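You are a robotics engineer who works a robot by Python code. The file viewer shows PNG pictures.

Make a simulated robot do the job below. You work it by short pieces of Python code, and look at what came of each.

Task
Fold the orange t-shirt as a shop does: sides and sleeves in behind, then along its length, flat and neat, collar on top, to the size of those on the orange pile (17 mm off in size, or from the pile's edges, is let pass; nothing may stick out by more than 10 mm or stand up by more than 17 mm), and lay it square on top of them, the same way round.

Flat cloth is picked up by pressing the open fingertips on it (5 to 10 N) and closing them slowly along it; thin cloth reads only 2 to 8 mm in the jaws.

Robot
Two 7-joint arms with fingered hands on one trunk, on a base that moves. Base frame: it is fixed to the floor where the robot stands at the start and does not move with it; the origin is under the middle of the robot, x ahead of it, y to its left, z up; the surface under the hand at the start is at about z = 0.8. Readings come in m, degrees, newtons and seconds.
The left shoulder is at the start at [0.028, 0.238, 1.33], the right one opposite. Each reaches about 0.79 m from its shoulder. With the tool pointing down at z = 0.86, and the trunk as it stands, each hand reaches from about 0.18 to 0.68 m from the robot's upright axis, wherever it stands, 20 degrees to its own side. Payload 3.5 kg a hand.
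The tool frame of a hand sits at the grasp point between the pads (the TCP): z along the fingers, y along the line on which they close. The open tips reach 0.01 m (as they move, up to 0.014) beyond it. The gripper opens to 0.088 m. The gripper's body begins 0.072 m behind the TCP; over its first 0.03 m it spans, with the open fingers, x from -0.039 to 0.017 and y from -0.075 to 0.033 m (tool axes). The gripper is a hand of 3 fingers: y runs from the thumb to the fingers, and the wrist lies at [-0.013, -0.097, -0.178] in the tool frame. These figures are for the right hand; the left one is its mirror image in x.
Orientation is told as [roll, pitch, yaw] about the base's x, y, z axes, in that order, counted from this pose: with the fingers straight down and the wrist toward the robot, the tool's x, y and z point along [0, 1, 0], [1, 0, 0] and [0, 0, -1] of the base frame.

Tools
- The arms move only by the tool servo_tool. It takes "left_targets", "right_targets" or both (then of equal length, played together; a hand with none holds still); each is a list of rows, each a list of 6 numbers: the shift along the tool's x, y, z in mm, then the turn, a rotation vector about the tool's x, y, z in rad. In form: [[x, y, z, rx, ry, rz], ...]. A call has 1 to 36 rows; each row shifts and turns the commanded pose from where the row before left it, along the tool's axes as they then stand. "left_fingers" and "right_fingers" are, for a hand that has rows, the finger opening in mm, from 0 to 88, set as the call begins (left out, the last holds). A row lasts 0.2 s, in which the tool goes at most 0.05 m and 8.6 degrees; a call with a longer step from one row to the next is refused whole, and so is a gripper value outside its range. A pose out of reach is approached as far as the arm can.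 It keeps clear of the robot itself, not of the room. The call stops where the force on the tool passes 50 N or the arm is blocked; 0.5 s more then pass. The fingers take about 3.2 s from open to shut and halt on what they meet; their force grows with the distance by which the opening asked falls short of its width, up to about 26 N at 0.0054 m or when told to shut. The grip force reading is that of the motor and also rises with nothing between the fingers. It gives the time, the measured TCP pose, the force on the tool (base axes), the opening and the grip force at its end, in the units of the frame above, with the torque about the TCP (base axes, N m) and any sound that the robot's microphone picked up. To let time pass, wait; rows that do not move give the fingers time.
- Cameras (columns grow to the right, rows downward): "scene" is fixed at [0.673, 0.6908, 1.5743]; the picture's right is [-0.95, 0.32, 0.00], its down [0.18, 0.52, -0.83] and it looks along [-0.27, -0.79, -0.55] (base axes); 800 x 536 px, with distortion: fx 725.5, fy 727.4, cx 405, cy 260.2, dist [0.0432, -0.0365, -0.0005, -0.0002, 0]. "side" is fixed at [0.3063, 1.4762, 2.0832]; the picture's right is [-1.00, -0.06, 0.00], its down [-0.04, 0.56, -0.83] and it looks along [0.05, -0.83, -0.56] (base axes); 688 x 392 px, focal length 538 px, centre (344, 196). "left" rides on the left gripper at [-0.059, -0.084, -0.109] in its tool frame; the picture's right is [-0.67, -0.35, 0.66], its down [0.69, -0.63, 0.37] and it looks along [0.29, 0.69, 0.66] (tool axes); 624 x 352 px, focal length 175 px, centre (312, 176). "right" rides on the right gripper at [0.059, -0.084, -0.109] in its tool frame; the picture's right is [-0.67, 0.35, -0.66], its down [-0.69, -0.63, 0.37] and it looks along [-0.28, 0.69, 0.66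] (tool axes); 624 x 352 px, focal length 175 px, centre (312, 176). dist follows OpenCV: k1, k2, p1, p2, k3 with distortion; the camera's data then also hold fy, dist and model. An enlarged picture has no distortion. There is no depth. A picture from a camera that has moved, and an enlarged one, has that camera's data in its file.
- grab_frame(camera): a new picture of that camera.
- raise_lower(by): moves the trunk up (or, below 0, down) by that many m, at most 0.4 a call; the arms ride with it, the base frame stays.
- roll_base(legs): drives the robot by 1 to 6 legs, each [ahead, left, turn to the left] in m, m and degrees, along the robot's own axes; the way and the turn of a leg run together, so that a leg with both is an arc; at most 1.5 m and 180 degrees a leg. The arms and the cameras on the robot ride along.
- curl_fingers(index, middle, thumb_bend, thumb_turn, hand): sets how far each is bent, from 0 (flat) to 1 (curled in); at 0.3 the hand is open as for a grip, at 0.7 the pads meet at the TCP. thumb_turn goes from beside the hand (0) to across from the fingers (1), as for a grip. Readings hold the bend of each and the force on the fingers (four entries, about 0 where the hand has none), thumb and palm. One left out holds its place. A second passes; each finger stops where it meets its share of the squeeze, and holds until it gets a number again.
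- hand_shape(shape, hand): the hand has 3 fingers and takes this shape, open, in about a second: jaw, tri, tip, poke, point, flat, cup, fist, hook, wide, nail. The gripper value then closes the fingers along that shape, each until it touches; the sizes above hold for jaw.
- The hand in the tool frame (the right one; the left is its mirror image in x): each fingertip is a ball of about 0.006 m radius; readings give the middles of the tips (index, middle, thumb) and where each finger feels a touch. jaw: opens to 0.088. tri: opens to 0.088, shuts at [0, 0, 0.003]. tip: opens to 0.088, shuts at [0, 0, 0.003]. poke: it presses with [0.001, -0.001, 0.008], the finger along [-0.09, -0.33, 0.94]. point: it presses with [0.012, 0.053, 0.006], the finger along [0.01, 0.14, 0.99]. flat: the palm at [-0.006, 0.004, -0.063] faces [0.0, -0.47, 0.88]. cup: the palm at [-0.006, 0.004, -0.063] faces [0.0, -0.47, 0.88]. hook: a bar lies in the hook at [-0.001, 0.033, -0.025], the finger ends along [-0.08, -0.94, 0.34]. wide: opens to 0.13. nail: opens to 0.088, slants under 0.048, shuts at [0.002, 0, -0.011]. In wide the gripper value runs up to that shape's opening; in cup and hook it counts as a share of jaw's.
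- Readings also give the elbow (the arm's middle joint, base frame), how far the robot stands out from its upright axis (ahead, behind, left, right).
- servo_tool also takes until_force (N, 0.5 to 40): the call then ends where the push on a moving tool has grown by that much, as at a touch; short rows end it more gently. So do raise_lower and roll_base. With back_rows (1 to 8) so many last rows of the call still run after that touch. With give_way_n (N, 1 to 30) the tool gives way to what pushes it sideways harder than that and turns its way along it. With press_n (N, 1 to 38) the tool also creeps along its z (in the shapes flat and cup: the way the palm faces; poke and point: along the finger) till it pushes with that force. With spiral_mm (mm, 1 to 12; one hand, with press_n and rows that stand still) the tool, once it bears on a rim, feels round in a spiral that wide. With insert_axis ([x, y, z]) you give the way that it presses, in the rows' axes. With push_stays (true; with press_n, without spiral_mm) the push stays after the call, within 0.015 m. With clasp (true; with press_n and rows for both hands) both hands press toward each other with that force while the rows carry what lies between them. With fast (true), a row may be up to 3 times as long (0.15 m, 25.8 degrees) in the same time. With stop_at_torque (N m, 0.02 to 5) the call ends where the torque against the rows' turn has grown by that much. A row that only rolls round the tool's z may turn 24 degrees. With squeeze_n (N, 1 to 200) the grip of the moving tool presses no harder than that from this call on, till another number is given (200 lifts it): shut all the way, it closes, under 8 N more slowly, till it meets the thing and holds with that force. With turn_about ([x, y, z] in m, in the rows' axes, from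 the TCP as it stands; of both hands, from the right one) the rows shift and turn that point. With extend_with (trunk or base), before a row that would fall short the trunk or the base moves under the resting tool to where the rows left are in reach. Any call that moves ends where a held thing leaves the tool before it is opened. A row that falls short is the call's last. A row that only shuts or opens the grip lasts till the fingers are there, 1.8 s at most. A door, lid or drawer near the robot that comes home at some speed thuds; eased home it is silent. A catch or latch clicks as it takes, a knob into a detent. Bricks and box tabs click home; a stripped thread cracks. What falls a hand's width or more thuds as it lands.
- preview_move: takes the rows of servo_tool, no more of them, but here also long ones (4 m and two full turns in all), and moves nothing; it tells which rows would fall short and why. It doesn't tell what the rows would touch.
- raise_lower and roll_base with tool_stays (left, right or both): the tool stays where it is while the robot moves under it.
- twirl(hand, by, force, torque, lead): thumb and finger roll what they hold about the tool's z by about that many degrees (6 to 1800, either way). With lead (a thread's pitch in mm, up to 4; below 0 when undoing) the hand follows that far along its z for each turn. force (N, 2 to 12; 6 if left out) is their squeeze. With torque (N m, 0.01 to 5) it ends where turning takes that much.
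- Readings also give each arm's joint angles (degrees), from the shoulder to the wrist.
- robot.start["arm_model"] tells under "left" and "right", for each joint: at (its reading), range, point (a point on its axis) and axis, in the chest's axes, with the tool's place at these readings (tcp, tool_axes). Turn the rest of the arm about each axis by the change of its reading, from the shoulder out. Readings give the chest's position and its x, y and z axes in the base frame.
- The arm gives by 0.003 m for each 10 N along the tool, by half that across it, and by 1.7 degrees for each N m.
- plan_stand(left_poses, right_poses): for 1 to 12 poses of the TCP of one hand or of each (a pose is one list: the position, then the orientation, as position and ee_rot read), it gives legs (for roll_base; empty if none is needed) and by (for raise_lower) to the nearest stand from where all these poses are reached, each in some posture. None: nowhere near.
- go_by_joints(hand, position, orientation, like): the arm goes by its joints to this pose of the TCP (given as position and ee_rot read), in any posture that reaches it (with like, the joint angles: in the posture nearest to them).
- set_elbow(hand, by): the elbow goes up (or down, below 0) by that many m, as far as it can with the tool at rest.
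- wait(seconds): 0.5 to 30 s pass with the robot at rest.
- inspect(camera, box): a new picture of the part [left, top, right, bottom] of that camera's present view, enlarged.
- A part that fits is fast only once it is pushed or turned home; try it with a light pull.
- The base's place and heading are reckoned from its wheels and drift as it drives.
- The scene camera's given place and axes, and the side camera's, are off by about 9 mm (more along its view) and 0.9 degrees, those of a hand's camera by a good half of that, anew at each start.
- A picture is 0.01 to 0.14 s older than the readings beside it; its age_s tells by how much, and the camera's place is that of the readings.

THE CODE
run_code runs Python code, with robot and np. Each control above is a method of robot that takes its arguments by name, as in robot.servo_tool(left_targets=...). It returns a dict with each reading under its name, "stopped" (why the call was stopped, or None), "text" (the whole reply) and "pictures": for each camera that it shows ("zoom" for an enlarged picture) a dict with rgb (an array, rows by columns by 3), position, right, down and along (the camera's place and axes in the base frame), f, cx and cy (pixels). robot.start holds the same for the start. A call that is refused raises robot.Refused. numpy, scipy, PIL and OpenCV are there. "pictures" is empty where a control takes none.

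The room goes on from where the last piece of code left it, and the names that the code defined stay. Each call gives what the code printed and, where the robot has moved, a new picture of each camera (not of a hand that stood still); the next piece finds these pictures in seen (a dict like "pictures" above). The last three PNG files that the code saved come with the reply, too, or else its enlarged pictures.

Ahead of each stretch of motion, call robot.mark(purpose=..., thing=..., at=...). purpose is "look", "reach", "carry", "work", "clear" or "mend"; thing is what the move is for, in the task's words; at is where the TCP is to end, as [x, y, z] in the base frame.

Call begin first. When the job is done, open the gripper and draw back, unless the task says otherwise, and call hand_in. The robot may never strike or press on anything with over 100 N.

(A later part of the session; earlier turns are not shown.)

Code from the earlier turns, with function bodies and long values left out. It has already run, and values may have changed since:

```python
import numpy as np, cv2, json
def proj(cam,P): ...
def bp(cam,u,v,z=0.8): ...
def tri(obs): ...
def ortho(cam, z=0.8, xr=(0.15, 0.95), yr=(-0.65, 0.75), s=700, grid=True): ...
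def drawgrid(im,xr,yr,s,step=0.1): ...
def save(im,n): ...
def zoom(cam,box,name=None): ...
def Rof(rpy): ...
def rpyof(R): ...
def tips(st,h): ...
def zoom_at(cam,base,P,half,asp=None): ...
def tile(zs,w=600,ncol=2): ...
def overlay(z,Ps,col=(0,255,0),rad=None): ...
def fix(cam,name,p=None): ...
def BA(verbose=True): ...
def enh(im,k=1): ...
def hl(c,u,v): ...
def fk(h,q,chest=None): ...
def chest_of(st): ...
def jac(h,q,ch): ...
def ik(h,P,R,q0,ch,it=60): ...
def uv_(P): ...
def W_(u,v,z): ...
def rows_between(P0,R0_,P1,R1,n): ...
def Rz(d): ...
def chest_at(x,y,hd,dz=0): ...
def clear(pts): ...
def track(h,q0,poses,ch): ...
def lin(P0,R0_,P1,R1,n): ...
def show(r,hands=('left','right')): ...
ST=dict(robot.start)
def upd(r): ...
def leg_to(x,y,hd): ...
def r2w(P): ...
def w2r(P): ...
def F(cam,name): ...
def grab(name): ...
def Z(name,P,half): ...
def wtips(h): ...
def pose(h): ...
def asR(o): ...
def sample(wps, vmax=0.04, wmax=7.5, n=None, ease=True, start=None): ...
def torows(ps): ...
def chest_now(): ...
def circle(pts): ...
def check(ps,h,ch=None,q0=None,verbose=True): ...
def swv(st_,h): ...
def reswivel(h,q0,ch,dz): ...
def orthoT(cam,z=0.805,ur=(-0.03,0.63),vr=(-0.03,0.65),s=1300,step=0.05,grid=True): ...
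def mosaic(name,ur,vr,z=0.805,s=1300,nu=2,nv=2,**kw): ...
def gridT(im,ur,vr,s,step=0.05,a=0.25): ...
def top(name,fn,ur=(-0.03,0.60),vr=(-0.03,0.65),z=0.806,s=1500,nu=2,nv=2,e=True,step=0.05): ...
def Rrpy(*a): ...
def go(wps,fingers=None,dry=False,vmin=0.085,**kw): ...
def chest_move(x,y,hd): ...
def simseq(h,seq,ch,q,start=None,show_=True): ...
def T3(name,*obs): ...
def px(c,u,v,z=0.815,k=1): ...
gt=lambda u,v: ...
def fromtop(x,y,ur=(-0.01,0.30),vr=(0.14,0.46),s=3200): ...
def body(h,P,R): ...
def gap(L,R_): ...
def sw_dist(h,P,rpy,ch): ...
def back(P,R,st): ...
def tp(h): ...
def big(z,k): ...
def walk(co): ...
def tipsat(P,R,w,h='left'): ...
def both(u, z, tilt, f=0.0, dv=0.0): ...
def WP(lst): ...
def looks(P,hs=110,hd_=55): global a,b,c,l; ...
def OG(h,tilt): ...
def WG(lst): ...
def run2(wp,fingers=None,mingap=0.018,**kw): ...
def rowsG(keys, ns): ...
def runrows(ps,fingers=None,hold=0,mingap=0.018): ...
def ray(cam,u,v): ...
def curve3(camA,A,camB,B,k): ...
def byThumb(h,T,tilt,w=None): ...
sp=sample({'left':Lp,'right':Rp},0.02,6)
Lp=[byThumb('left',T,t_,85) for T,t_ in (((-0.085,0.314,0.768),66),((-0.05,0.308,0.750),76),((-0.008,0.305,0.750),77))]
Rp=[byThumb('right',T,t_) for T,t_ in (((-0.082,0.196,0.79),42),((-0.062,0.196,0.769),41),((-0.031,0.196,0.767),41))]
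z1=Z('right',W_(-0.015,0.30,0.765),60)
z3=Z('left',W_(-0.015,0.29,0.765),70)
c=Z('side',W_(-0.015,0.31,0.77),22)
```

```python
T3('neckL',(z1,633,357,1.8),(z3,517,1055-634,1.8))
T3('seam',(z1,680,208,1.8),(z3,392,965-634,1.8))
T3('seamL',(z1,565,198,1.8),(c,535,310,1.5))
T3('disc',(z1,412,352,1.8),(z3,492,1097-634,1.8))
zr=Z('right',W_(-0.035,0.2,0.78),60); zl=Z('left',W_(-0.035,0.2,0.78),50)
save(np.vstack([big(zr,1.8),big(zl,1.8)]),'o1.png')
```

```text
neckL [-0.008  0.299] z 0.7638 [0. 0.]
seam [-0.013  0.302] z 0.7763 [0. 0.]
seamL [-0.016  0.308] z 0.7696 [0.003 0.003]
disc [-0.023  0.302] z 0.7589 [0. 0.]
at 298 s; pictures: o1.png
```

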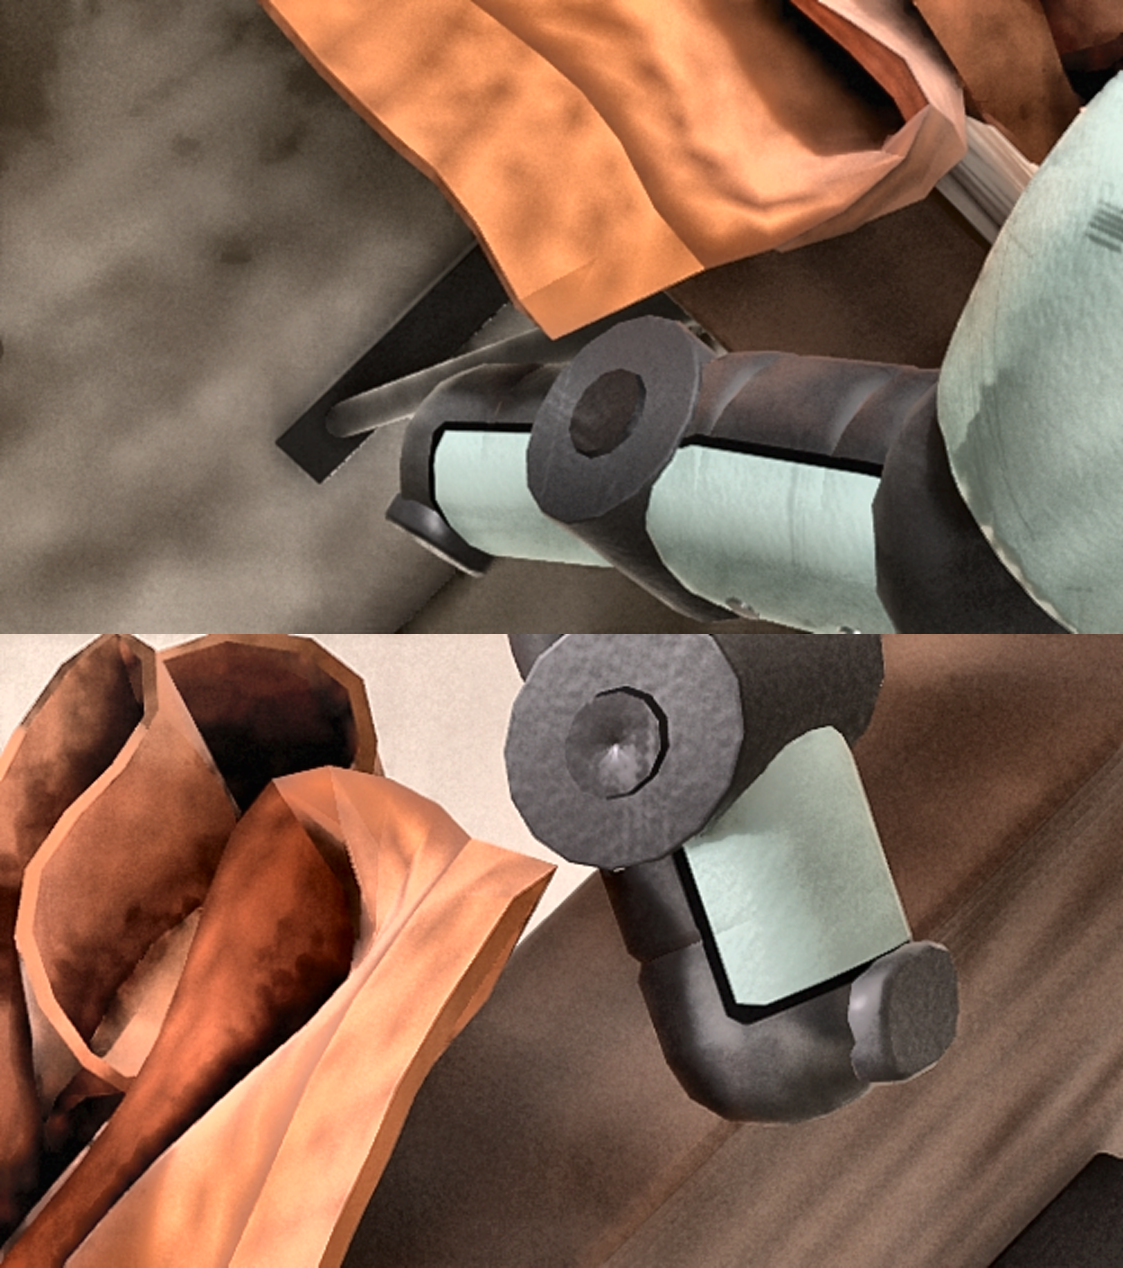

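```python
Lp=[byThumb('left',T,t_,85) for T,t_ in (((-0.011,0.304,0.742),80),((-0.004,0.299,0.741),83))]
Rp=[byThumb('right',T,t_) for T,t_ in (((-0.031,0.196,0.770),41),((-0.029,0.197,0.775),41))]
r=run2({'left':Lp,'right':Rp},vmax=0.008,wmax=3)
print(tp('left'),tp('right'))
z1=Z('right',W_(-0.015,0.30,0.765),60); z3=Z('left',W_(-0.015,0.29,0.765),70)
save(np.vstack([big(z1,1.8),big(z3,1.8)]),'o1.png')
c=Z('side',W_(-0.015,0.31,0.77),22); save(big(c,1.5),'o2.png')
```

```text
right rows 5 maxerr 0.0001 end q [  7.  26. -17.  97.  45. -13. -12.] elbow [-0.278 -0.197  0.894] min elbow v 0.119 worst-case v 0.010 swivel end 36
left rows 5 maxerr 0.0237 end q [  46.  -17.  -95.   17.  -46. -101.  167.] elbow [-0.036  0.196  0.947] min elbow v 0.538 worst-case v 0.356 swivel end 107
gap 0.061 left hand would fall short: row 4 (row 4: the arm would meet the robot's body; short by 0.003 m and 2.0 degrees; the last pose is in reach with the trunk moved by -0.05 m; with extend_with the robot looks for a place from which the rows are in reach)
Traceback (most recent call last):
  File "code180", line 3, in <module>
    r=run2({'left':Lp,'right':Rp},vmax=0.008,wmax=3)
  File "code143", line 10, in run2
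    assert pv['text'].startswith('every row') and gs>mingap
           ^^^^^^^^^^^^^^^^^^^^^^^^^^^^^^^^^^^^^^^^^^^^^^^^
AssertionError
at 298 s; pictures: scene, side
```

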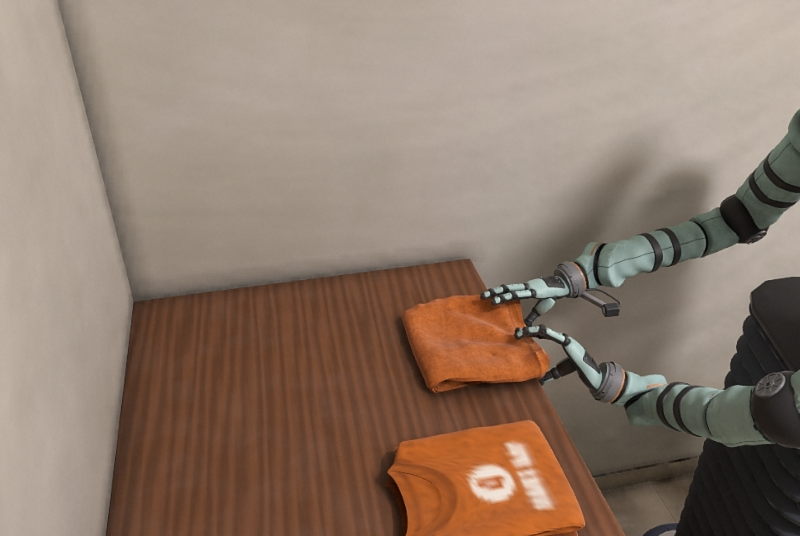

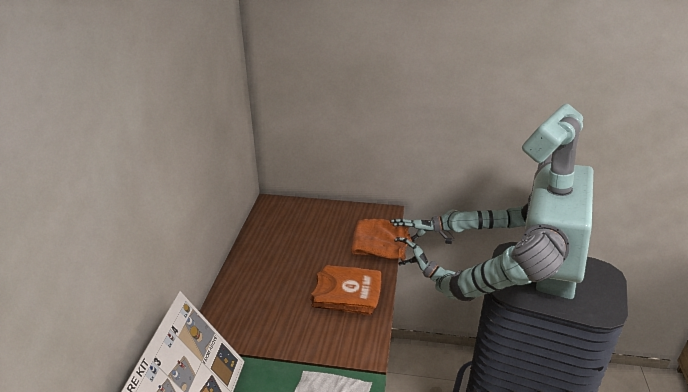

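```python
Lp=[byThumb('left',T,t_,85) for T,t_ in (((-0.011,0.305,0.742),76),((-0.003,0.300,0.741),75.5))]
Rp=[byThumb('right',T,t_) for T,t_ in (((-0.031,0.196,0.770),41),((-0.029,0.197,0.775),41))]
r=run2({'left':Lp,'right':Rp},vmax=0.008,wmax=3)
print(tp('left'),tp('right'))
z1=Z('right',W_(-0.015,0.30,0.765),60); z3=Z('left',W_(-0.015,0.29,0.765),70)
save(np.vstack([big(z1,1.8),big(z3,1.8)]),'o1.png')
c=Z('side',W_(-0.015,0.31,0.77),22); save(big(c,1.5),'o2.png')
```

```text
right rows 5 maxerr 0.0001 end q [  7.  26. -17.  97.  45. -13. -12.] elbow [-0.278 -0.197  0.894] min elbow v 0.120 worst-case v 0.010 swivel end 36
left rows 5 maxerr 0.0001 end q [ 49. -10. -95.  33. -39. -98. 159.] elbow [0.014 0.232 0.943] min elbow v 0.578 worst-case v 0.354 swivel end -72
gap 0.061 every row is in reach
t 299.0 stopped None base [-0.2434, 0.1685, -17.9] chest [-0.2387, 0.1686, 1.1715]
left [0.2176, -0.0783, 0.7874] [30.2, -71.3, -54.0] F [2.6, -1.1, 1.3] w 0.0845 g 0.1 ff [0.1, 0.0, 0.1, 0.1, 0.0, 0.1] q [47.7, -8.3, -91.8, 35.8, -43.6, -96.6, 156.3] el [0.013, 0.238, 0.939] el_v 0.584
right [0.1925, -0.1701, 0.7926] [2.2, -41.1, 3.3] F [-0.3, 0.5, 1.5] w 0.0931 g 0.1 ff [0.1, 0.1, 0.0, 0.0, 0.1, 0.0] q [6.5, 25.5, -16.0, 97.5, 44.1, -13.9, -11.7] el [-0.283, -0.195, 0.892] el_v 0.128
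   left joints allow a turn about the tool's z of : [130.0, 0.0]
   right joints allow a turn about the tool's z of : [30.0, -260.0]
   stops so far : 1
[[0.0172, 0.272, 0.8313], [0.0223, 0.2845, 0.834], [-0.0026, 0.3, 0.7404]] [[0.0333, 0.2108, 0.8618], [0.0454, 0.1931, 0.8637], [-0.0291, 0.197, 0.7749]]
at 299 s; pictures: scene, right, left, side, o1.png, o2.png
```

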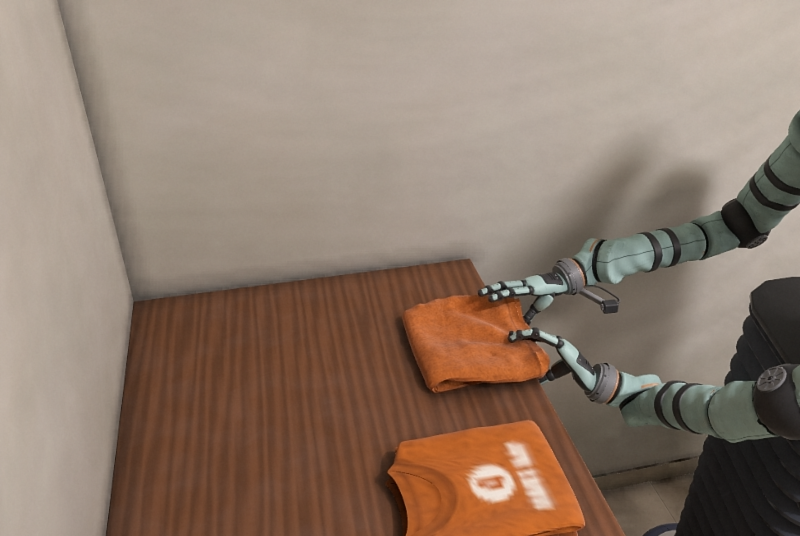

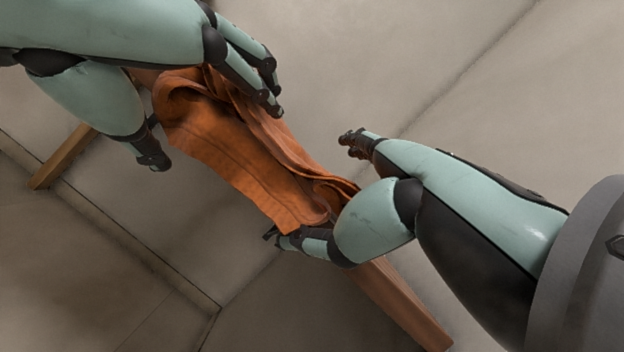

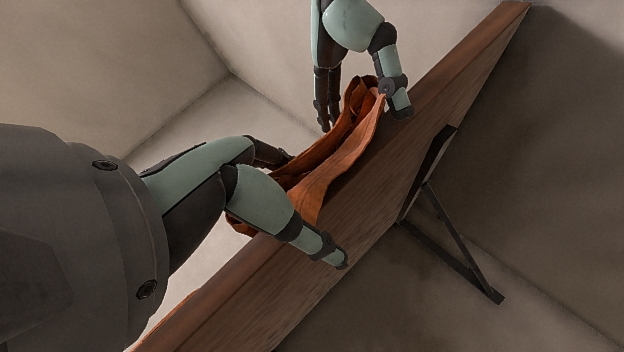

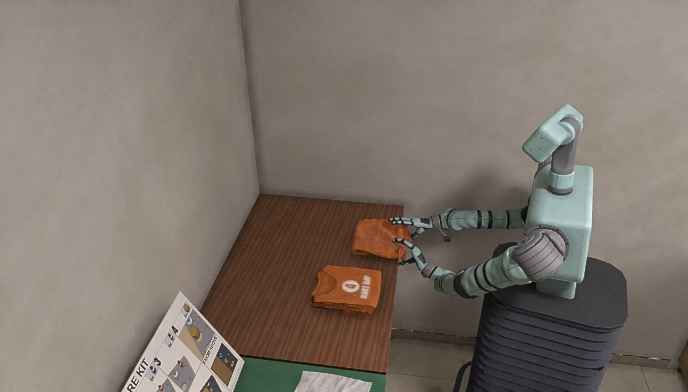

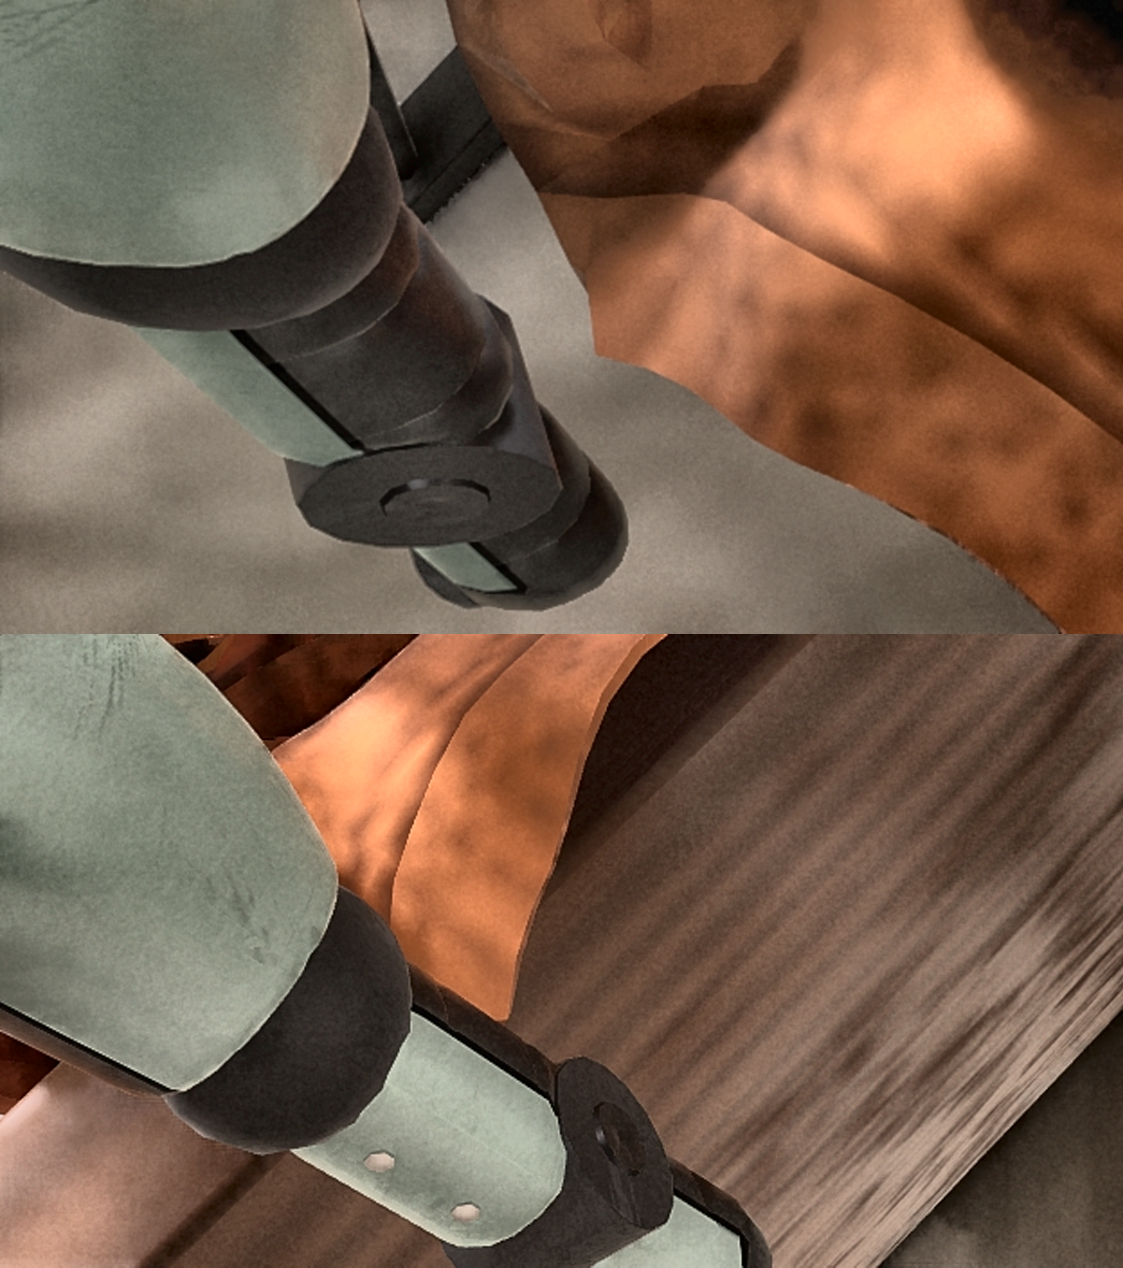

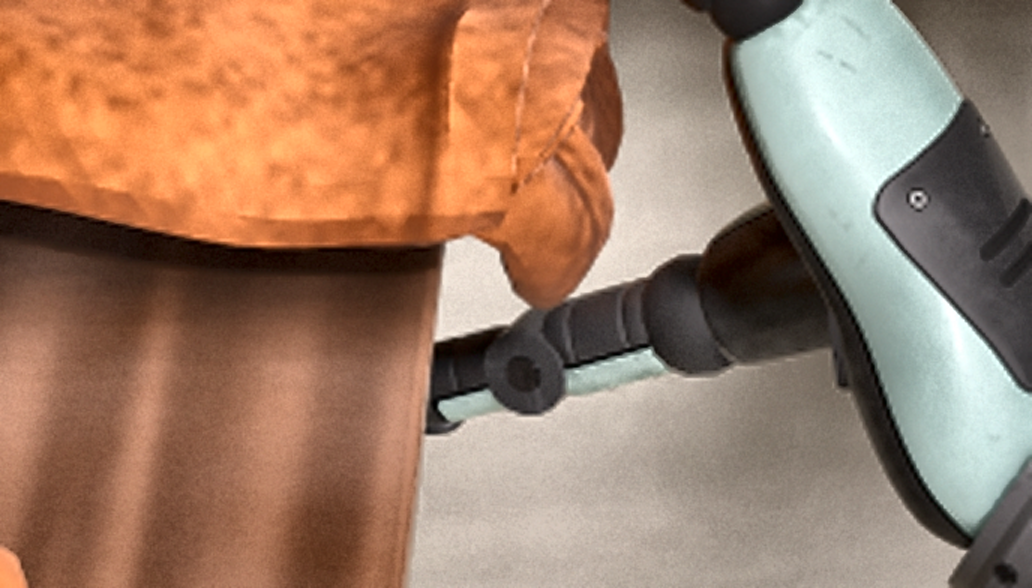

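```python
T3('neckL',(z1,595,354,1.8),(z3,508,1020-634,1.8))
T3('disc',(z1,435,498,1.8),(z3,615,1140-634,1.8))
print(ST['left_finger forces'])
```

```text
neckL [-0.015  0.297] z 0.7645 [0. 0.]
disc [-0.018  0.297] z 0.7504 [0. 0.]
[0.1, 0.0, 0.1, 0.1, 0.0, 0.1]
at 299 s; pictures: none, as the robot has not moved
```

```python
Lp=[byThumb('left',T,t_,85) for T,t_ in (((-0.009,0.297,0.747),76),((-0.017,0.296,0.754),77),((-0.024,0.297,0.763),78),((-0.028,0.299,0.774),79),((-0.028,0.302,0.786),79))]
Rp=[byThumb('right',T,t_) for T,t_ in (((-0.029,0.197,0.778),41),((-0.029,0.197,0.781),41),((-0.028,0.197,0.785),41),((-0.027,0.197,0.789),42),((-0.025,0.197,0.793),42))]
r=run2({'left':Lp,'right':Rp},vmax=0.008,wmax=3)
print(tp('left'),tp('right'))
looks(W_(0.0,0.26,0.80))
```

```text
right rows 10 maxerr 0.0001 end q [  7.  25. -15.  99.  44. -16. -11.] elbow [-0.277 -0.195  0.892] min elbow v 0.126 worst-case v 0.005 swivel end 34
left rows 10 maxerr 0.0002 end q [  48.   -1.  -91.   56.  -42. -103.  145.] elbow [0.041 0.269 0.938] min elbow v 0.582 worst-case v 0.350 swivel end -65
gap 0.051 every row is in reach
t 301.7 stopped None base [-0.2434, 0.1685, -17.9] chest [-0.2387, 0.1689, 1.1715]
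left [0.19, -0.0736, 0.8329] [39.5, -73.4, -62.2] F [3.5, -2.4, -0.5] w 0.0845 g 0.0 ff [0.1, 0.0, 0.1, 0.1, 0.0, 0.0] q [47.4, -0.6, -89.9, 57.4, -43.1, -103.0, 144.1] el [0.037, 0.27, 0.936] el_v 0.618
right [0.1965, -0.1698, 0.8108] [2.0, -41.5, 3.5] F [1.1, 0.9, 1.5] w 0.0931 g 0.1 ff [0.0, 0.0, 0.0, 0.1, 0.0, 0.1] q [6.7, 24.5, -14.0, 100.2, 43.6, -17.9, -9.9] el [-0.281, -0.192, 0.891] el_v 0.131
   left joints allow a turn about the tool's z of : [130.0, -20.0]
   right joints allow a turn about the tool's z of : [30.0, -260.0]
   stops so far : 1
[[-0.0132, 0.2744, 0.8774], [-0.0085, 0.287, 0.8805], [-0.0277, 0.3022, 0.7854]] [[0.0367, 0.2116, 0.8803], [0.0488, 0.194, 0.8823], [-0.025, 0.1976, 0.793]]
at 302 s; pictures: scene, right, left, side, o1.png, o3.png, o2.png
```

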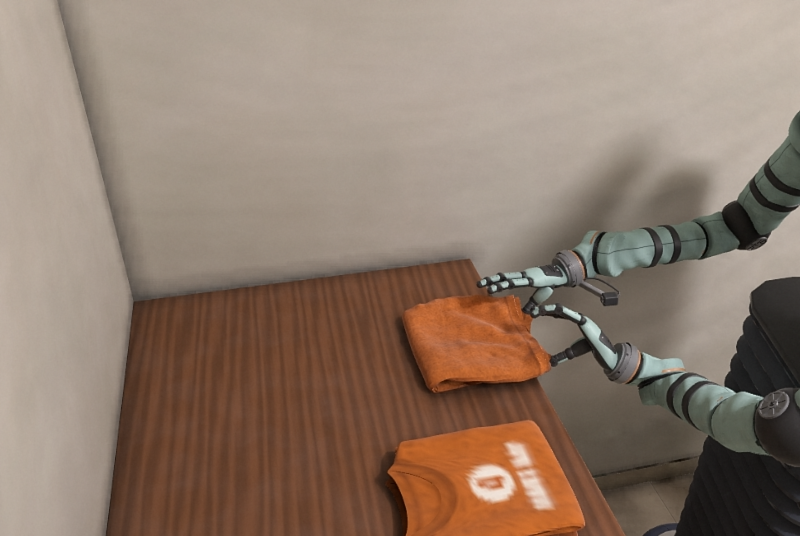

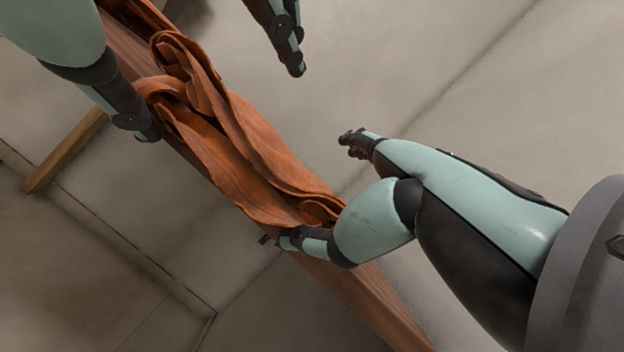

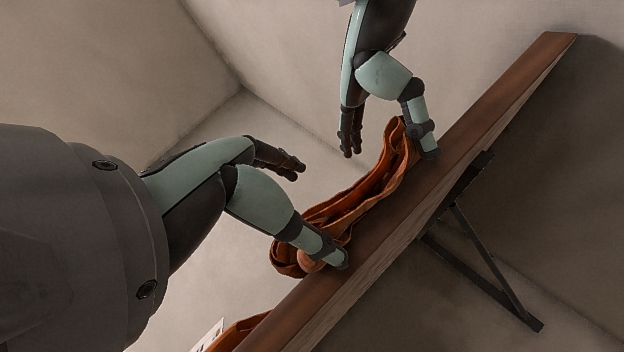

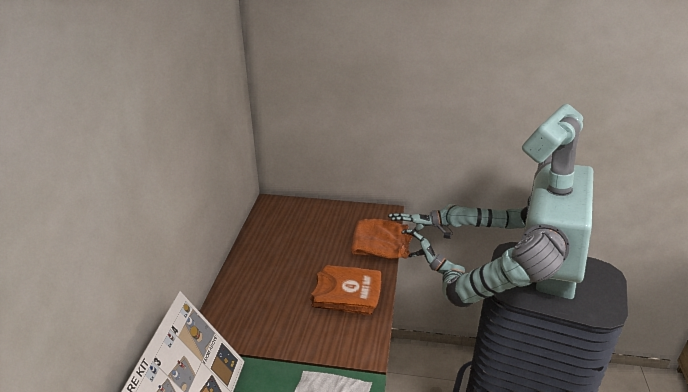

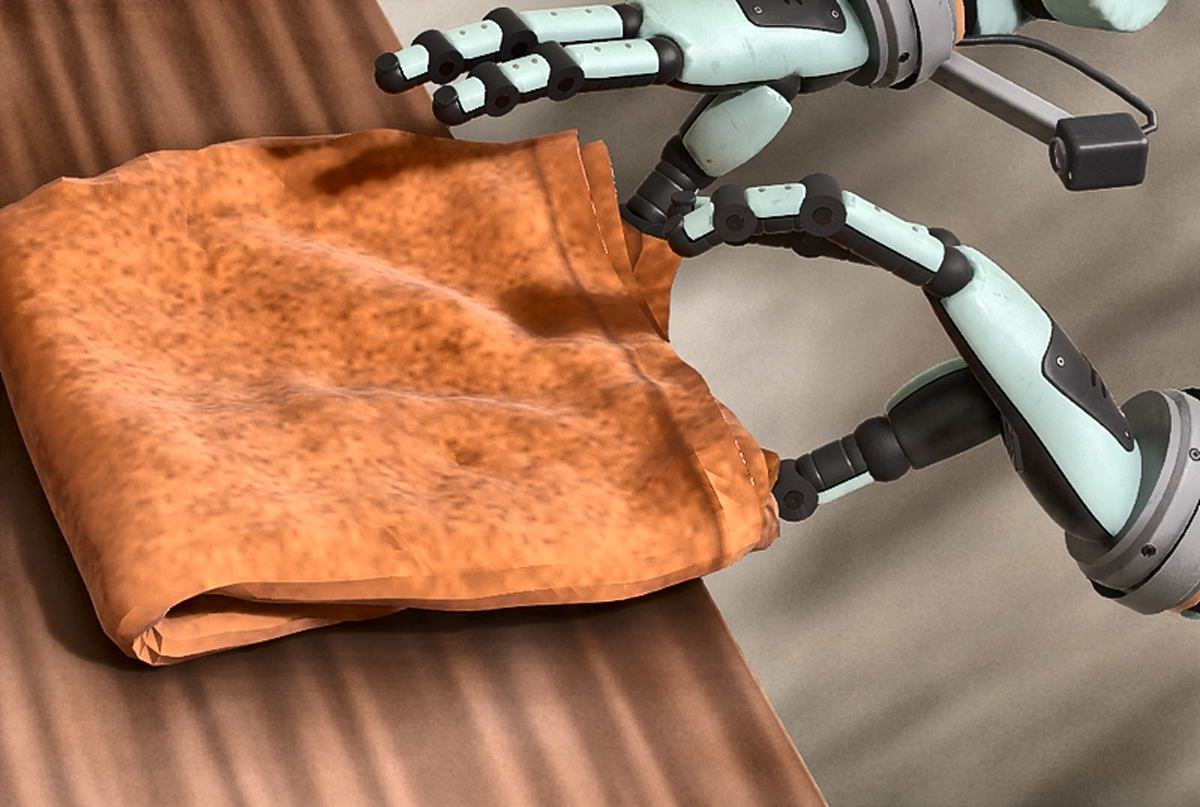

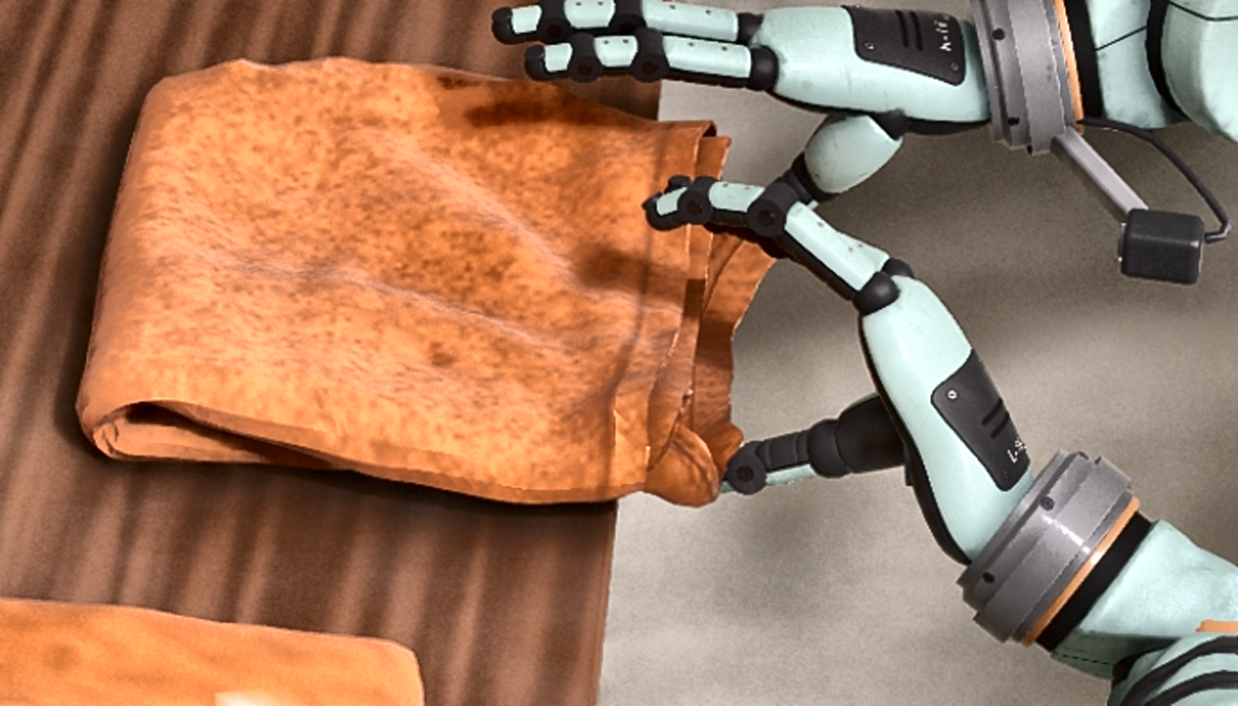

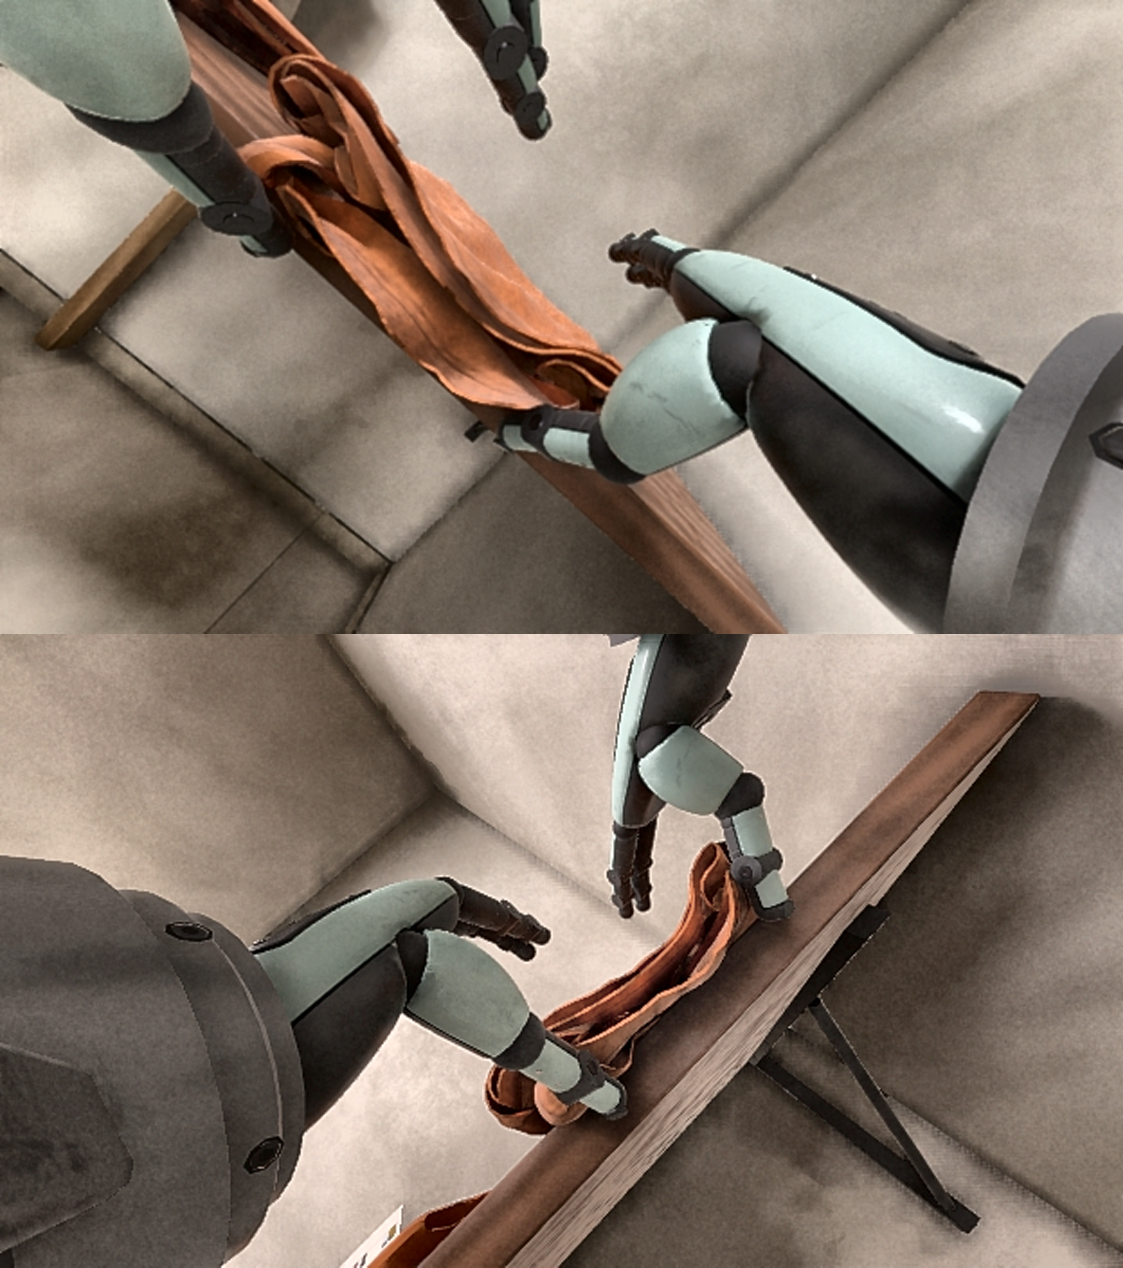

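```python
z1=Z('right',W_(-0.025,0.30,0.80),60); z3=Z('left',W_(-0.02,0.305,0.80),60)
save(np.vstack([big(z1,1.8),big(z3,1.8)]),'o1.png')
zr=Z('right',W_(-0.03,0.2,0.805),60); zl=Z('left',W_(-0.03,0.2,0.805),45)
save(np.vstack([big(zr,1.8),big(zl,1.8)]),'o2.png')
```

```text
at 302 s; pictures: o1.png, o2.png
```

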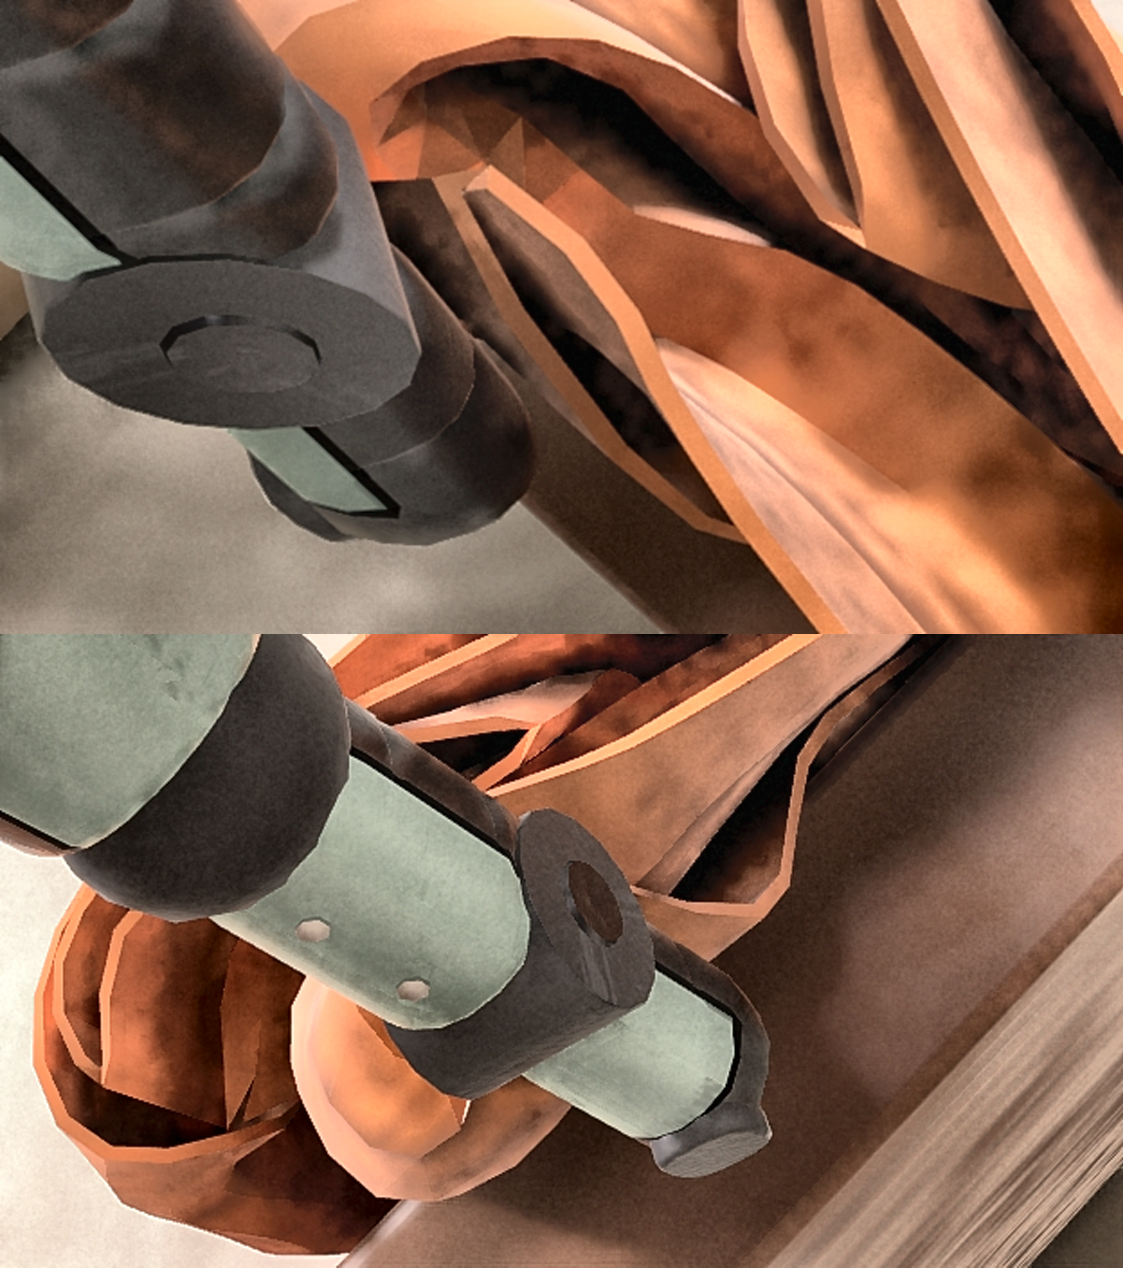

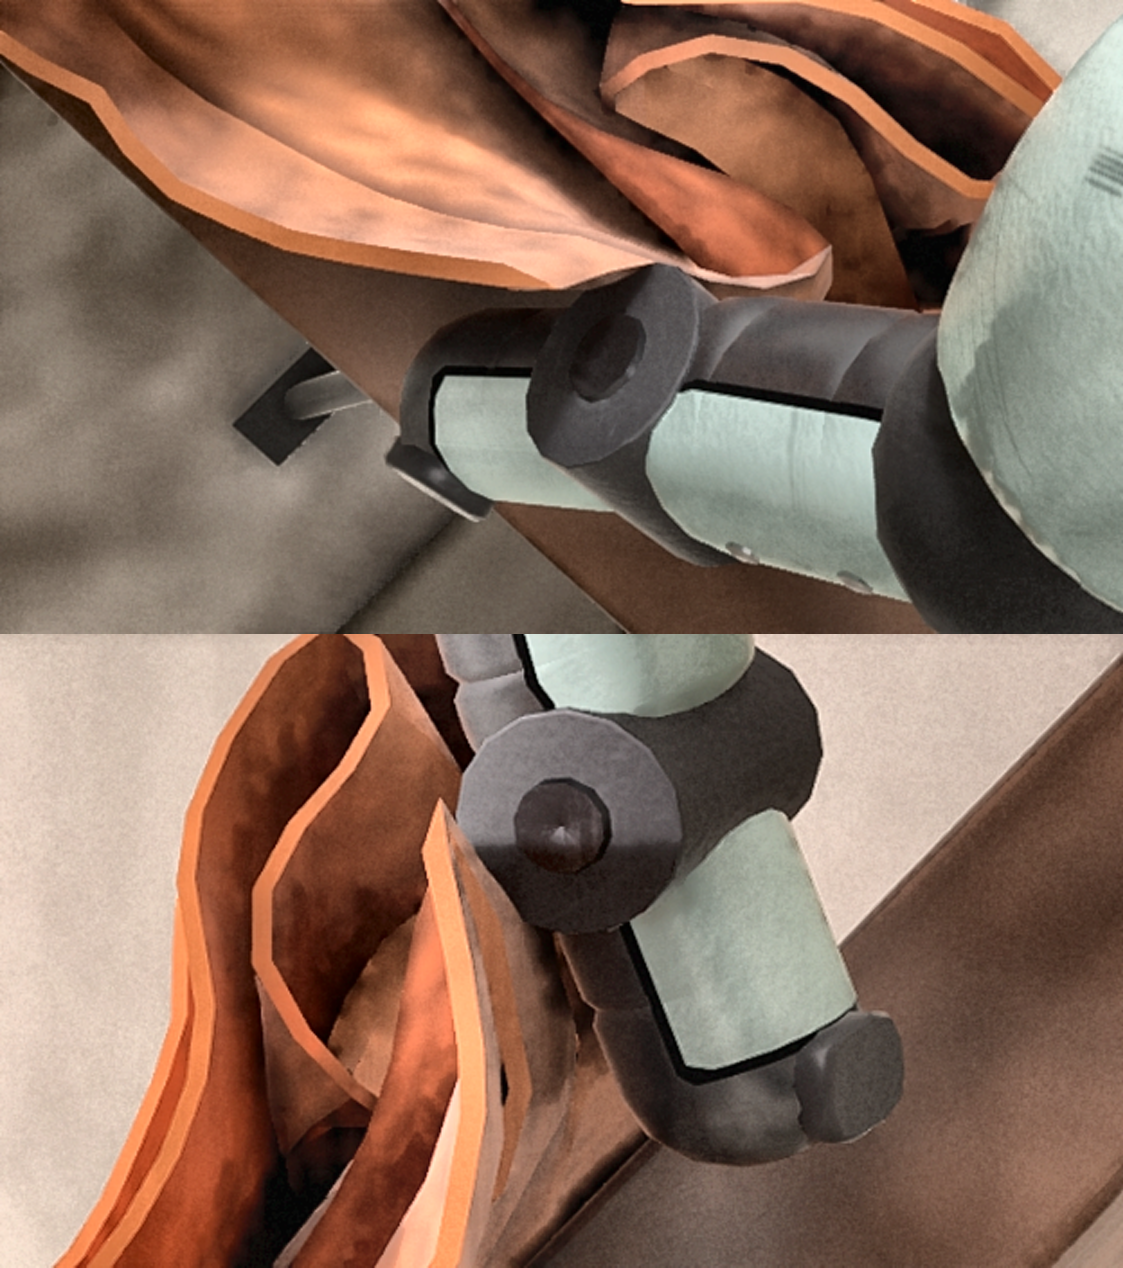

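```python
Lp=[byThumb('left',T,t_,85) for T,t_ in (((-0.022,0.304,0.792),80),((-0.016,0.308,0.799),80),((-0.010,0.312,0.807),79))]
Rp=[byThumb('right',T,t_) for T,t_ in (((-0.021,0.197,0.801),43),((-0.015,0.197,0.808),44),((-0.007,0.197,0.812),45))]
r=run2({'left':Lp,'right':Rp},vmax=0.007,wmax=3)
print(tp('left'),tp('right'))
looks(W_(0.04,0.26,0.81))
```

```text
right rows 7 maxerr 0.0001 end q [ 10.  25. -15.  98.  44. -14. -11.] elbow [-0.263 -0.198  0.894] min elbow v 0.126 worst-case v 0.004 swivel end 34
left rows 7 maxerr 0.0001 end q [  50.    4.  -89.   64.  -42. -101.  142.] elbow [0.062 0.285 0.945] min elbow v 0.618 worst-case v 0.356 swivel end -67
gap 0.05 every row is in reach
t 303.6 stopped None base [-0.2434, 0.1685, -17.9] chest [-0.2385, 0.1687, 1.1715]
left [0.2085, -0.0658, 0.8545] [40.5, -73.8, -64.0] F [2.5, -1.8, -0.6] w 0.0845 g 0.0 ff [0.1, 0.0, 0.0, 0.0, 0.0, 0.1] q [49.8, 4.5, -88.9, 64.4, -42.7, -101.4, 141.5] el [0.06, 0.287, 0.945] el_v 0.637
right [0.2137, -0.1719, 0.8304] [1.0, -45.2, 4.5] F [1.0, -0.2, 0.7] w 0.0931 g 0.1 ff [0.0, 0.0, 0.0, 0.0, 0.1, 0.0] q [9.3, 25.4, -14.8, 99.0, 43.8, -14.3, -11.0] el [-0.268, -0.199, 0.894] el_v 0.125
   left joints allow a turn about the tool's z of : [130.0, -30.0]
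   right joints allow a turn about the tool's z of : [30.0, -260.0]
   stops so far : 1
[[0.0039, 0.2837, 0.8992], [0.0089, 0.2963, 0.9022], [-0.0094, 0.3115, 0.807]] [[0.0493, 0.2114, 0.9026], [0.0613, 0.1938, 0.9055], [-0.0065, 0.1969, 0.8115]]
at 304 s; pictures: scene, right, left, side, o1.png, o3.png, o2.png
```

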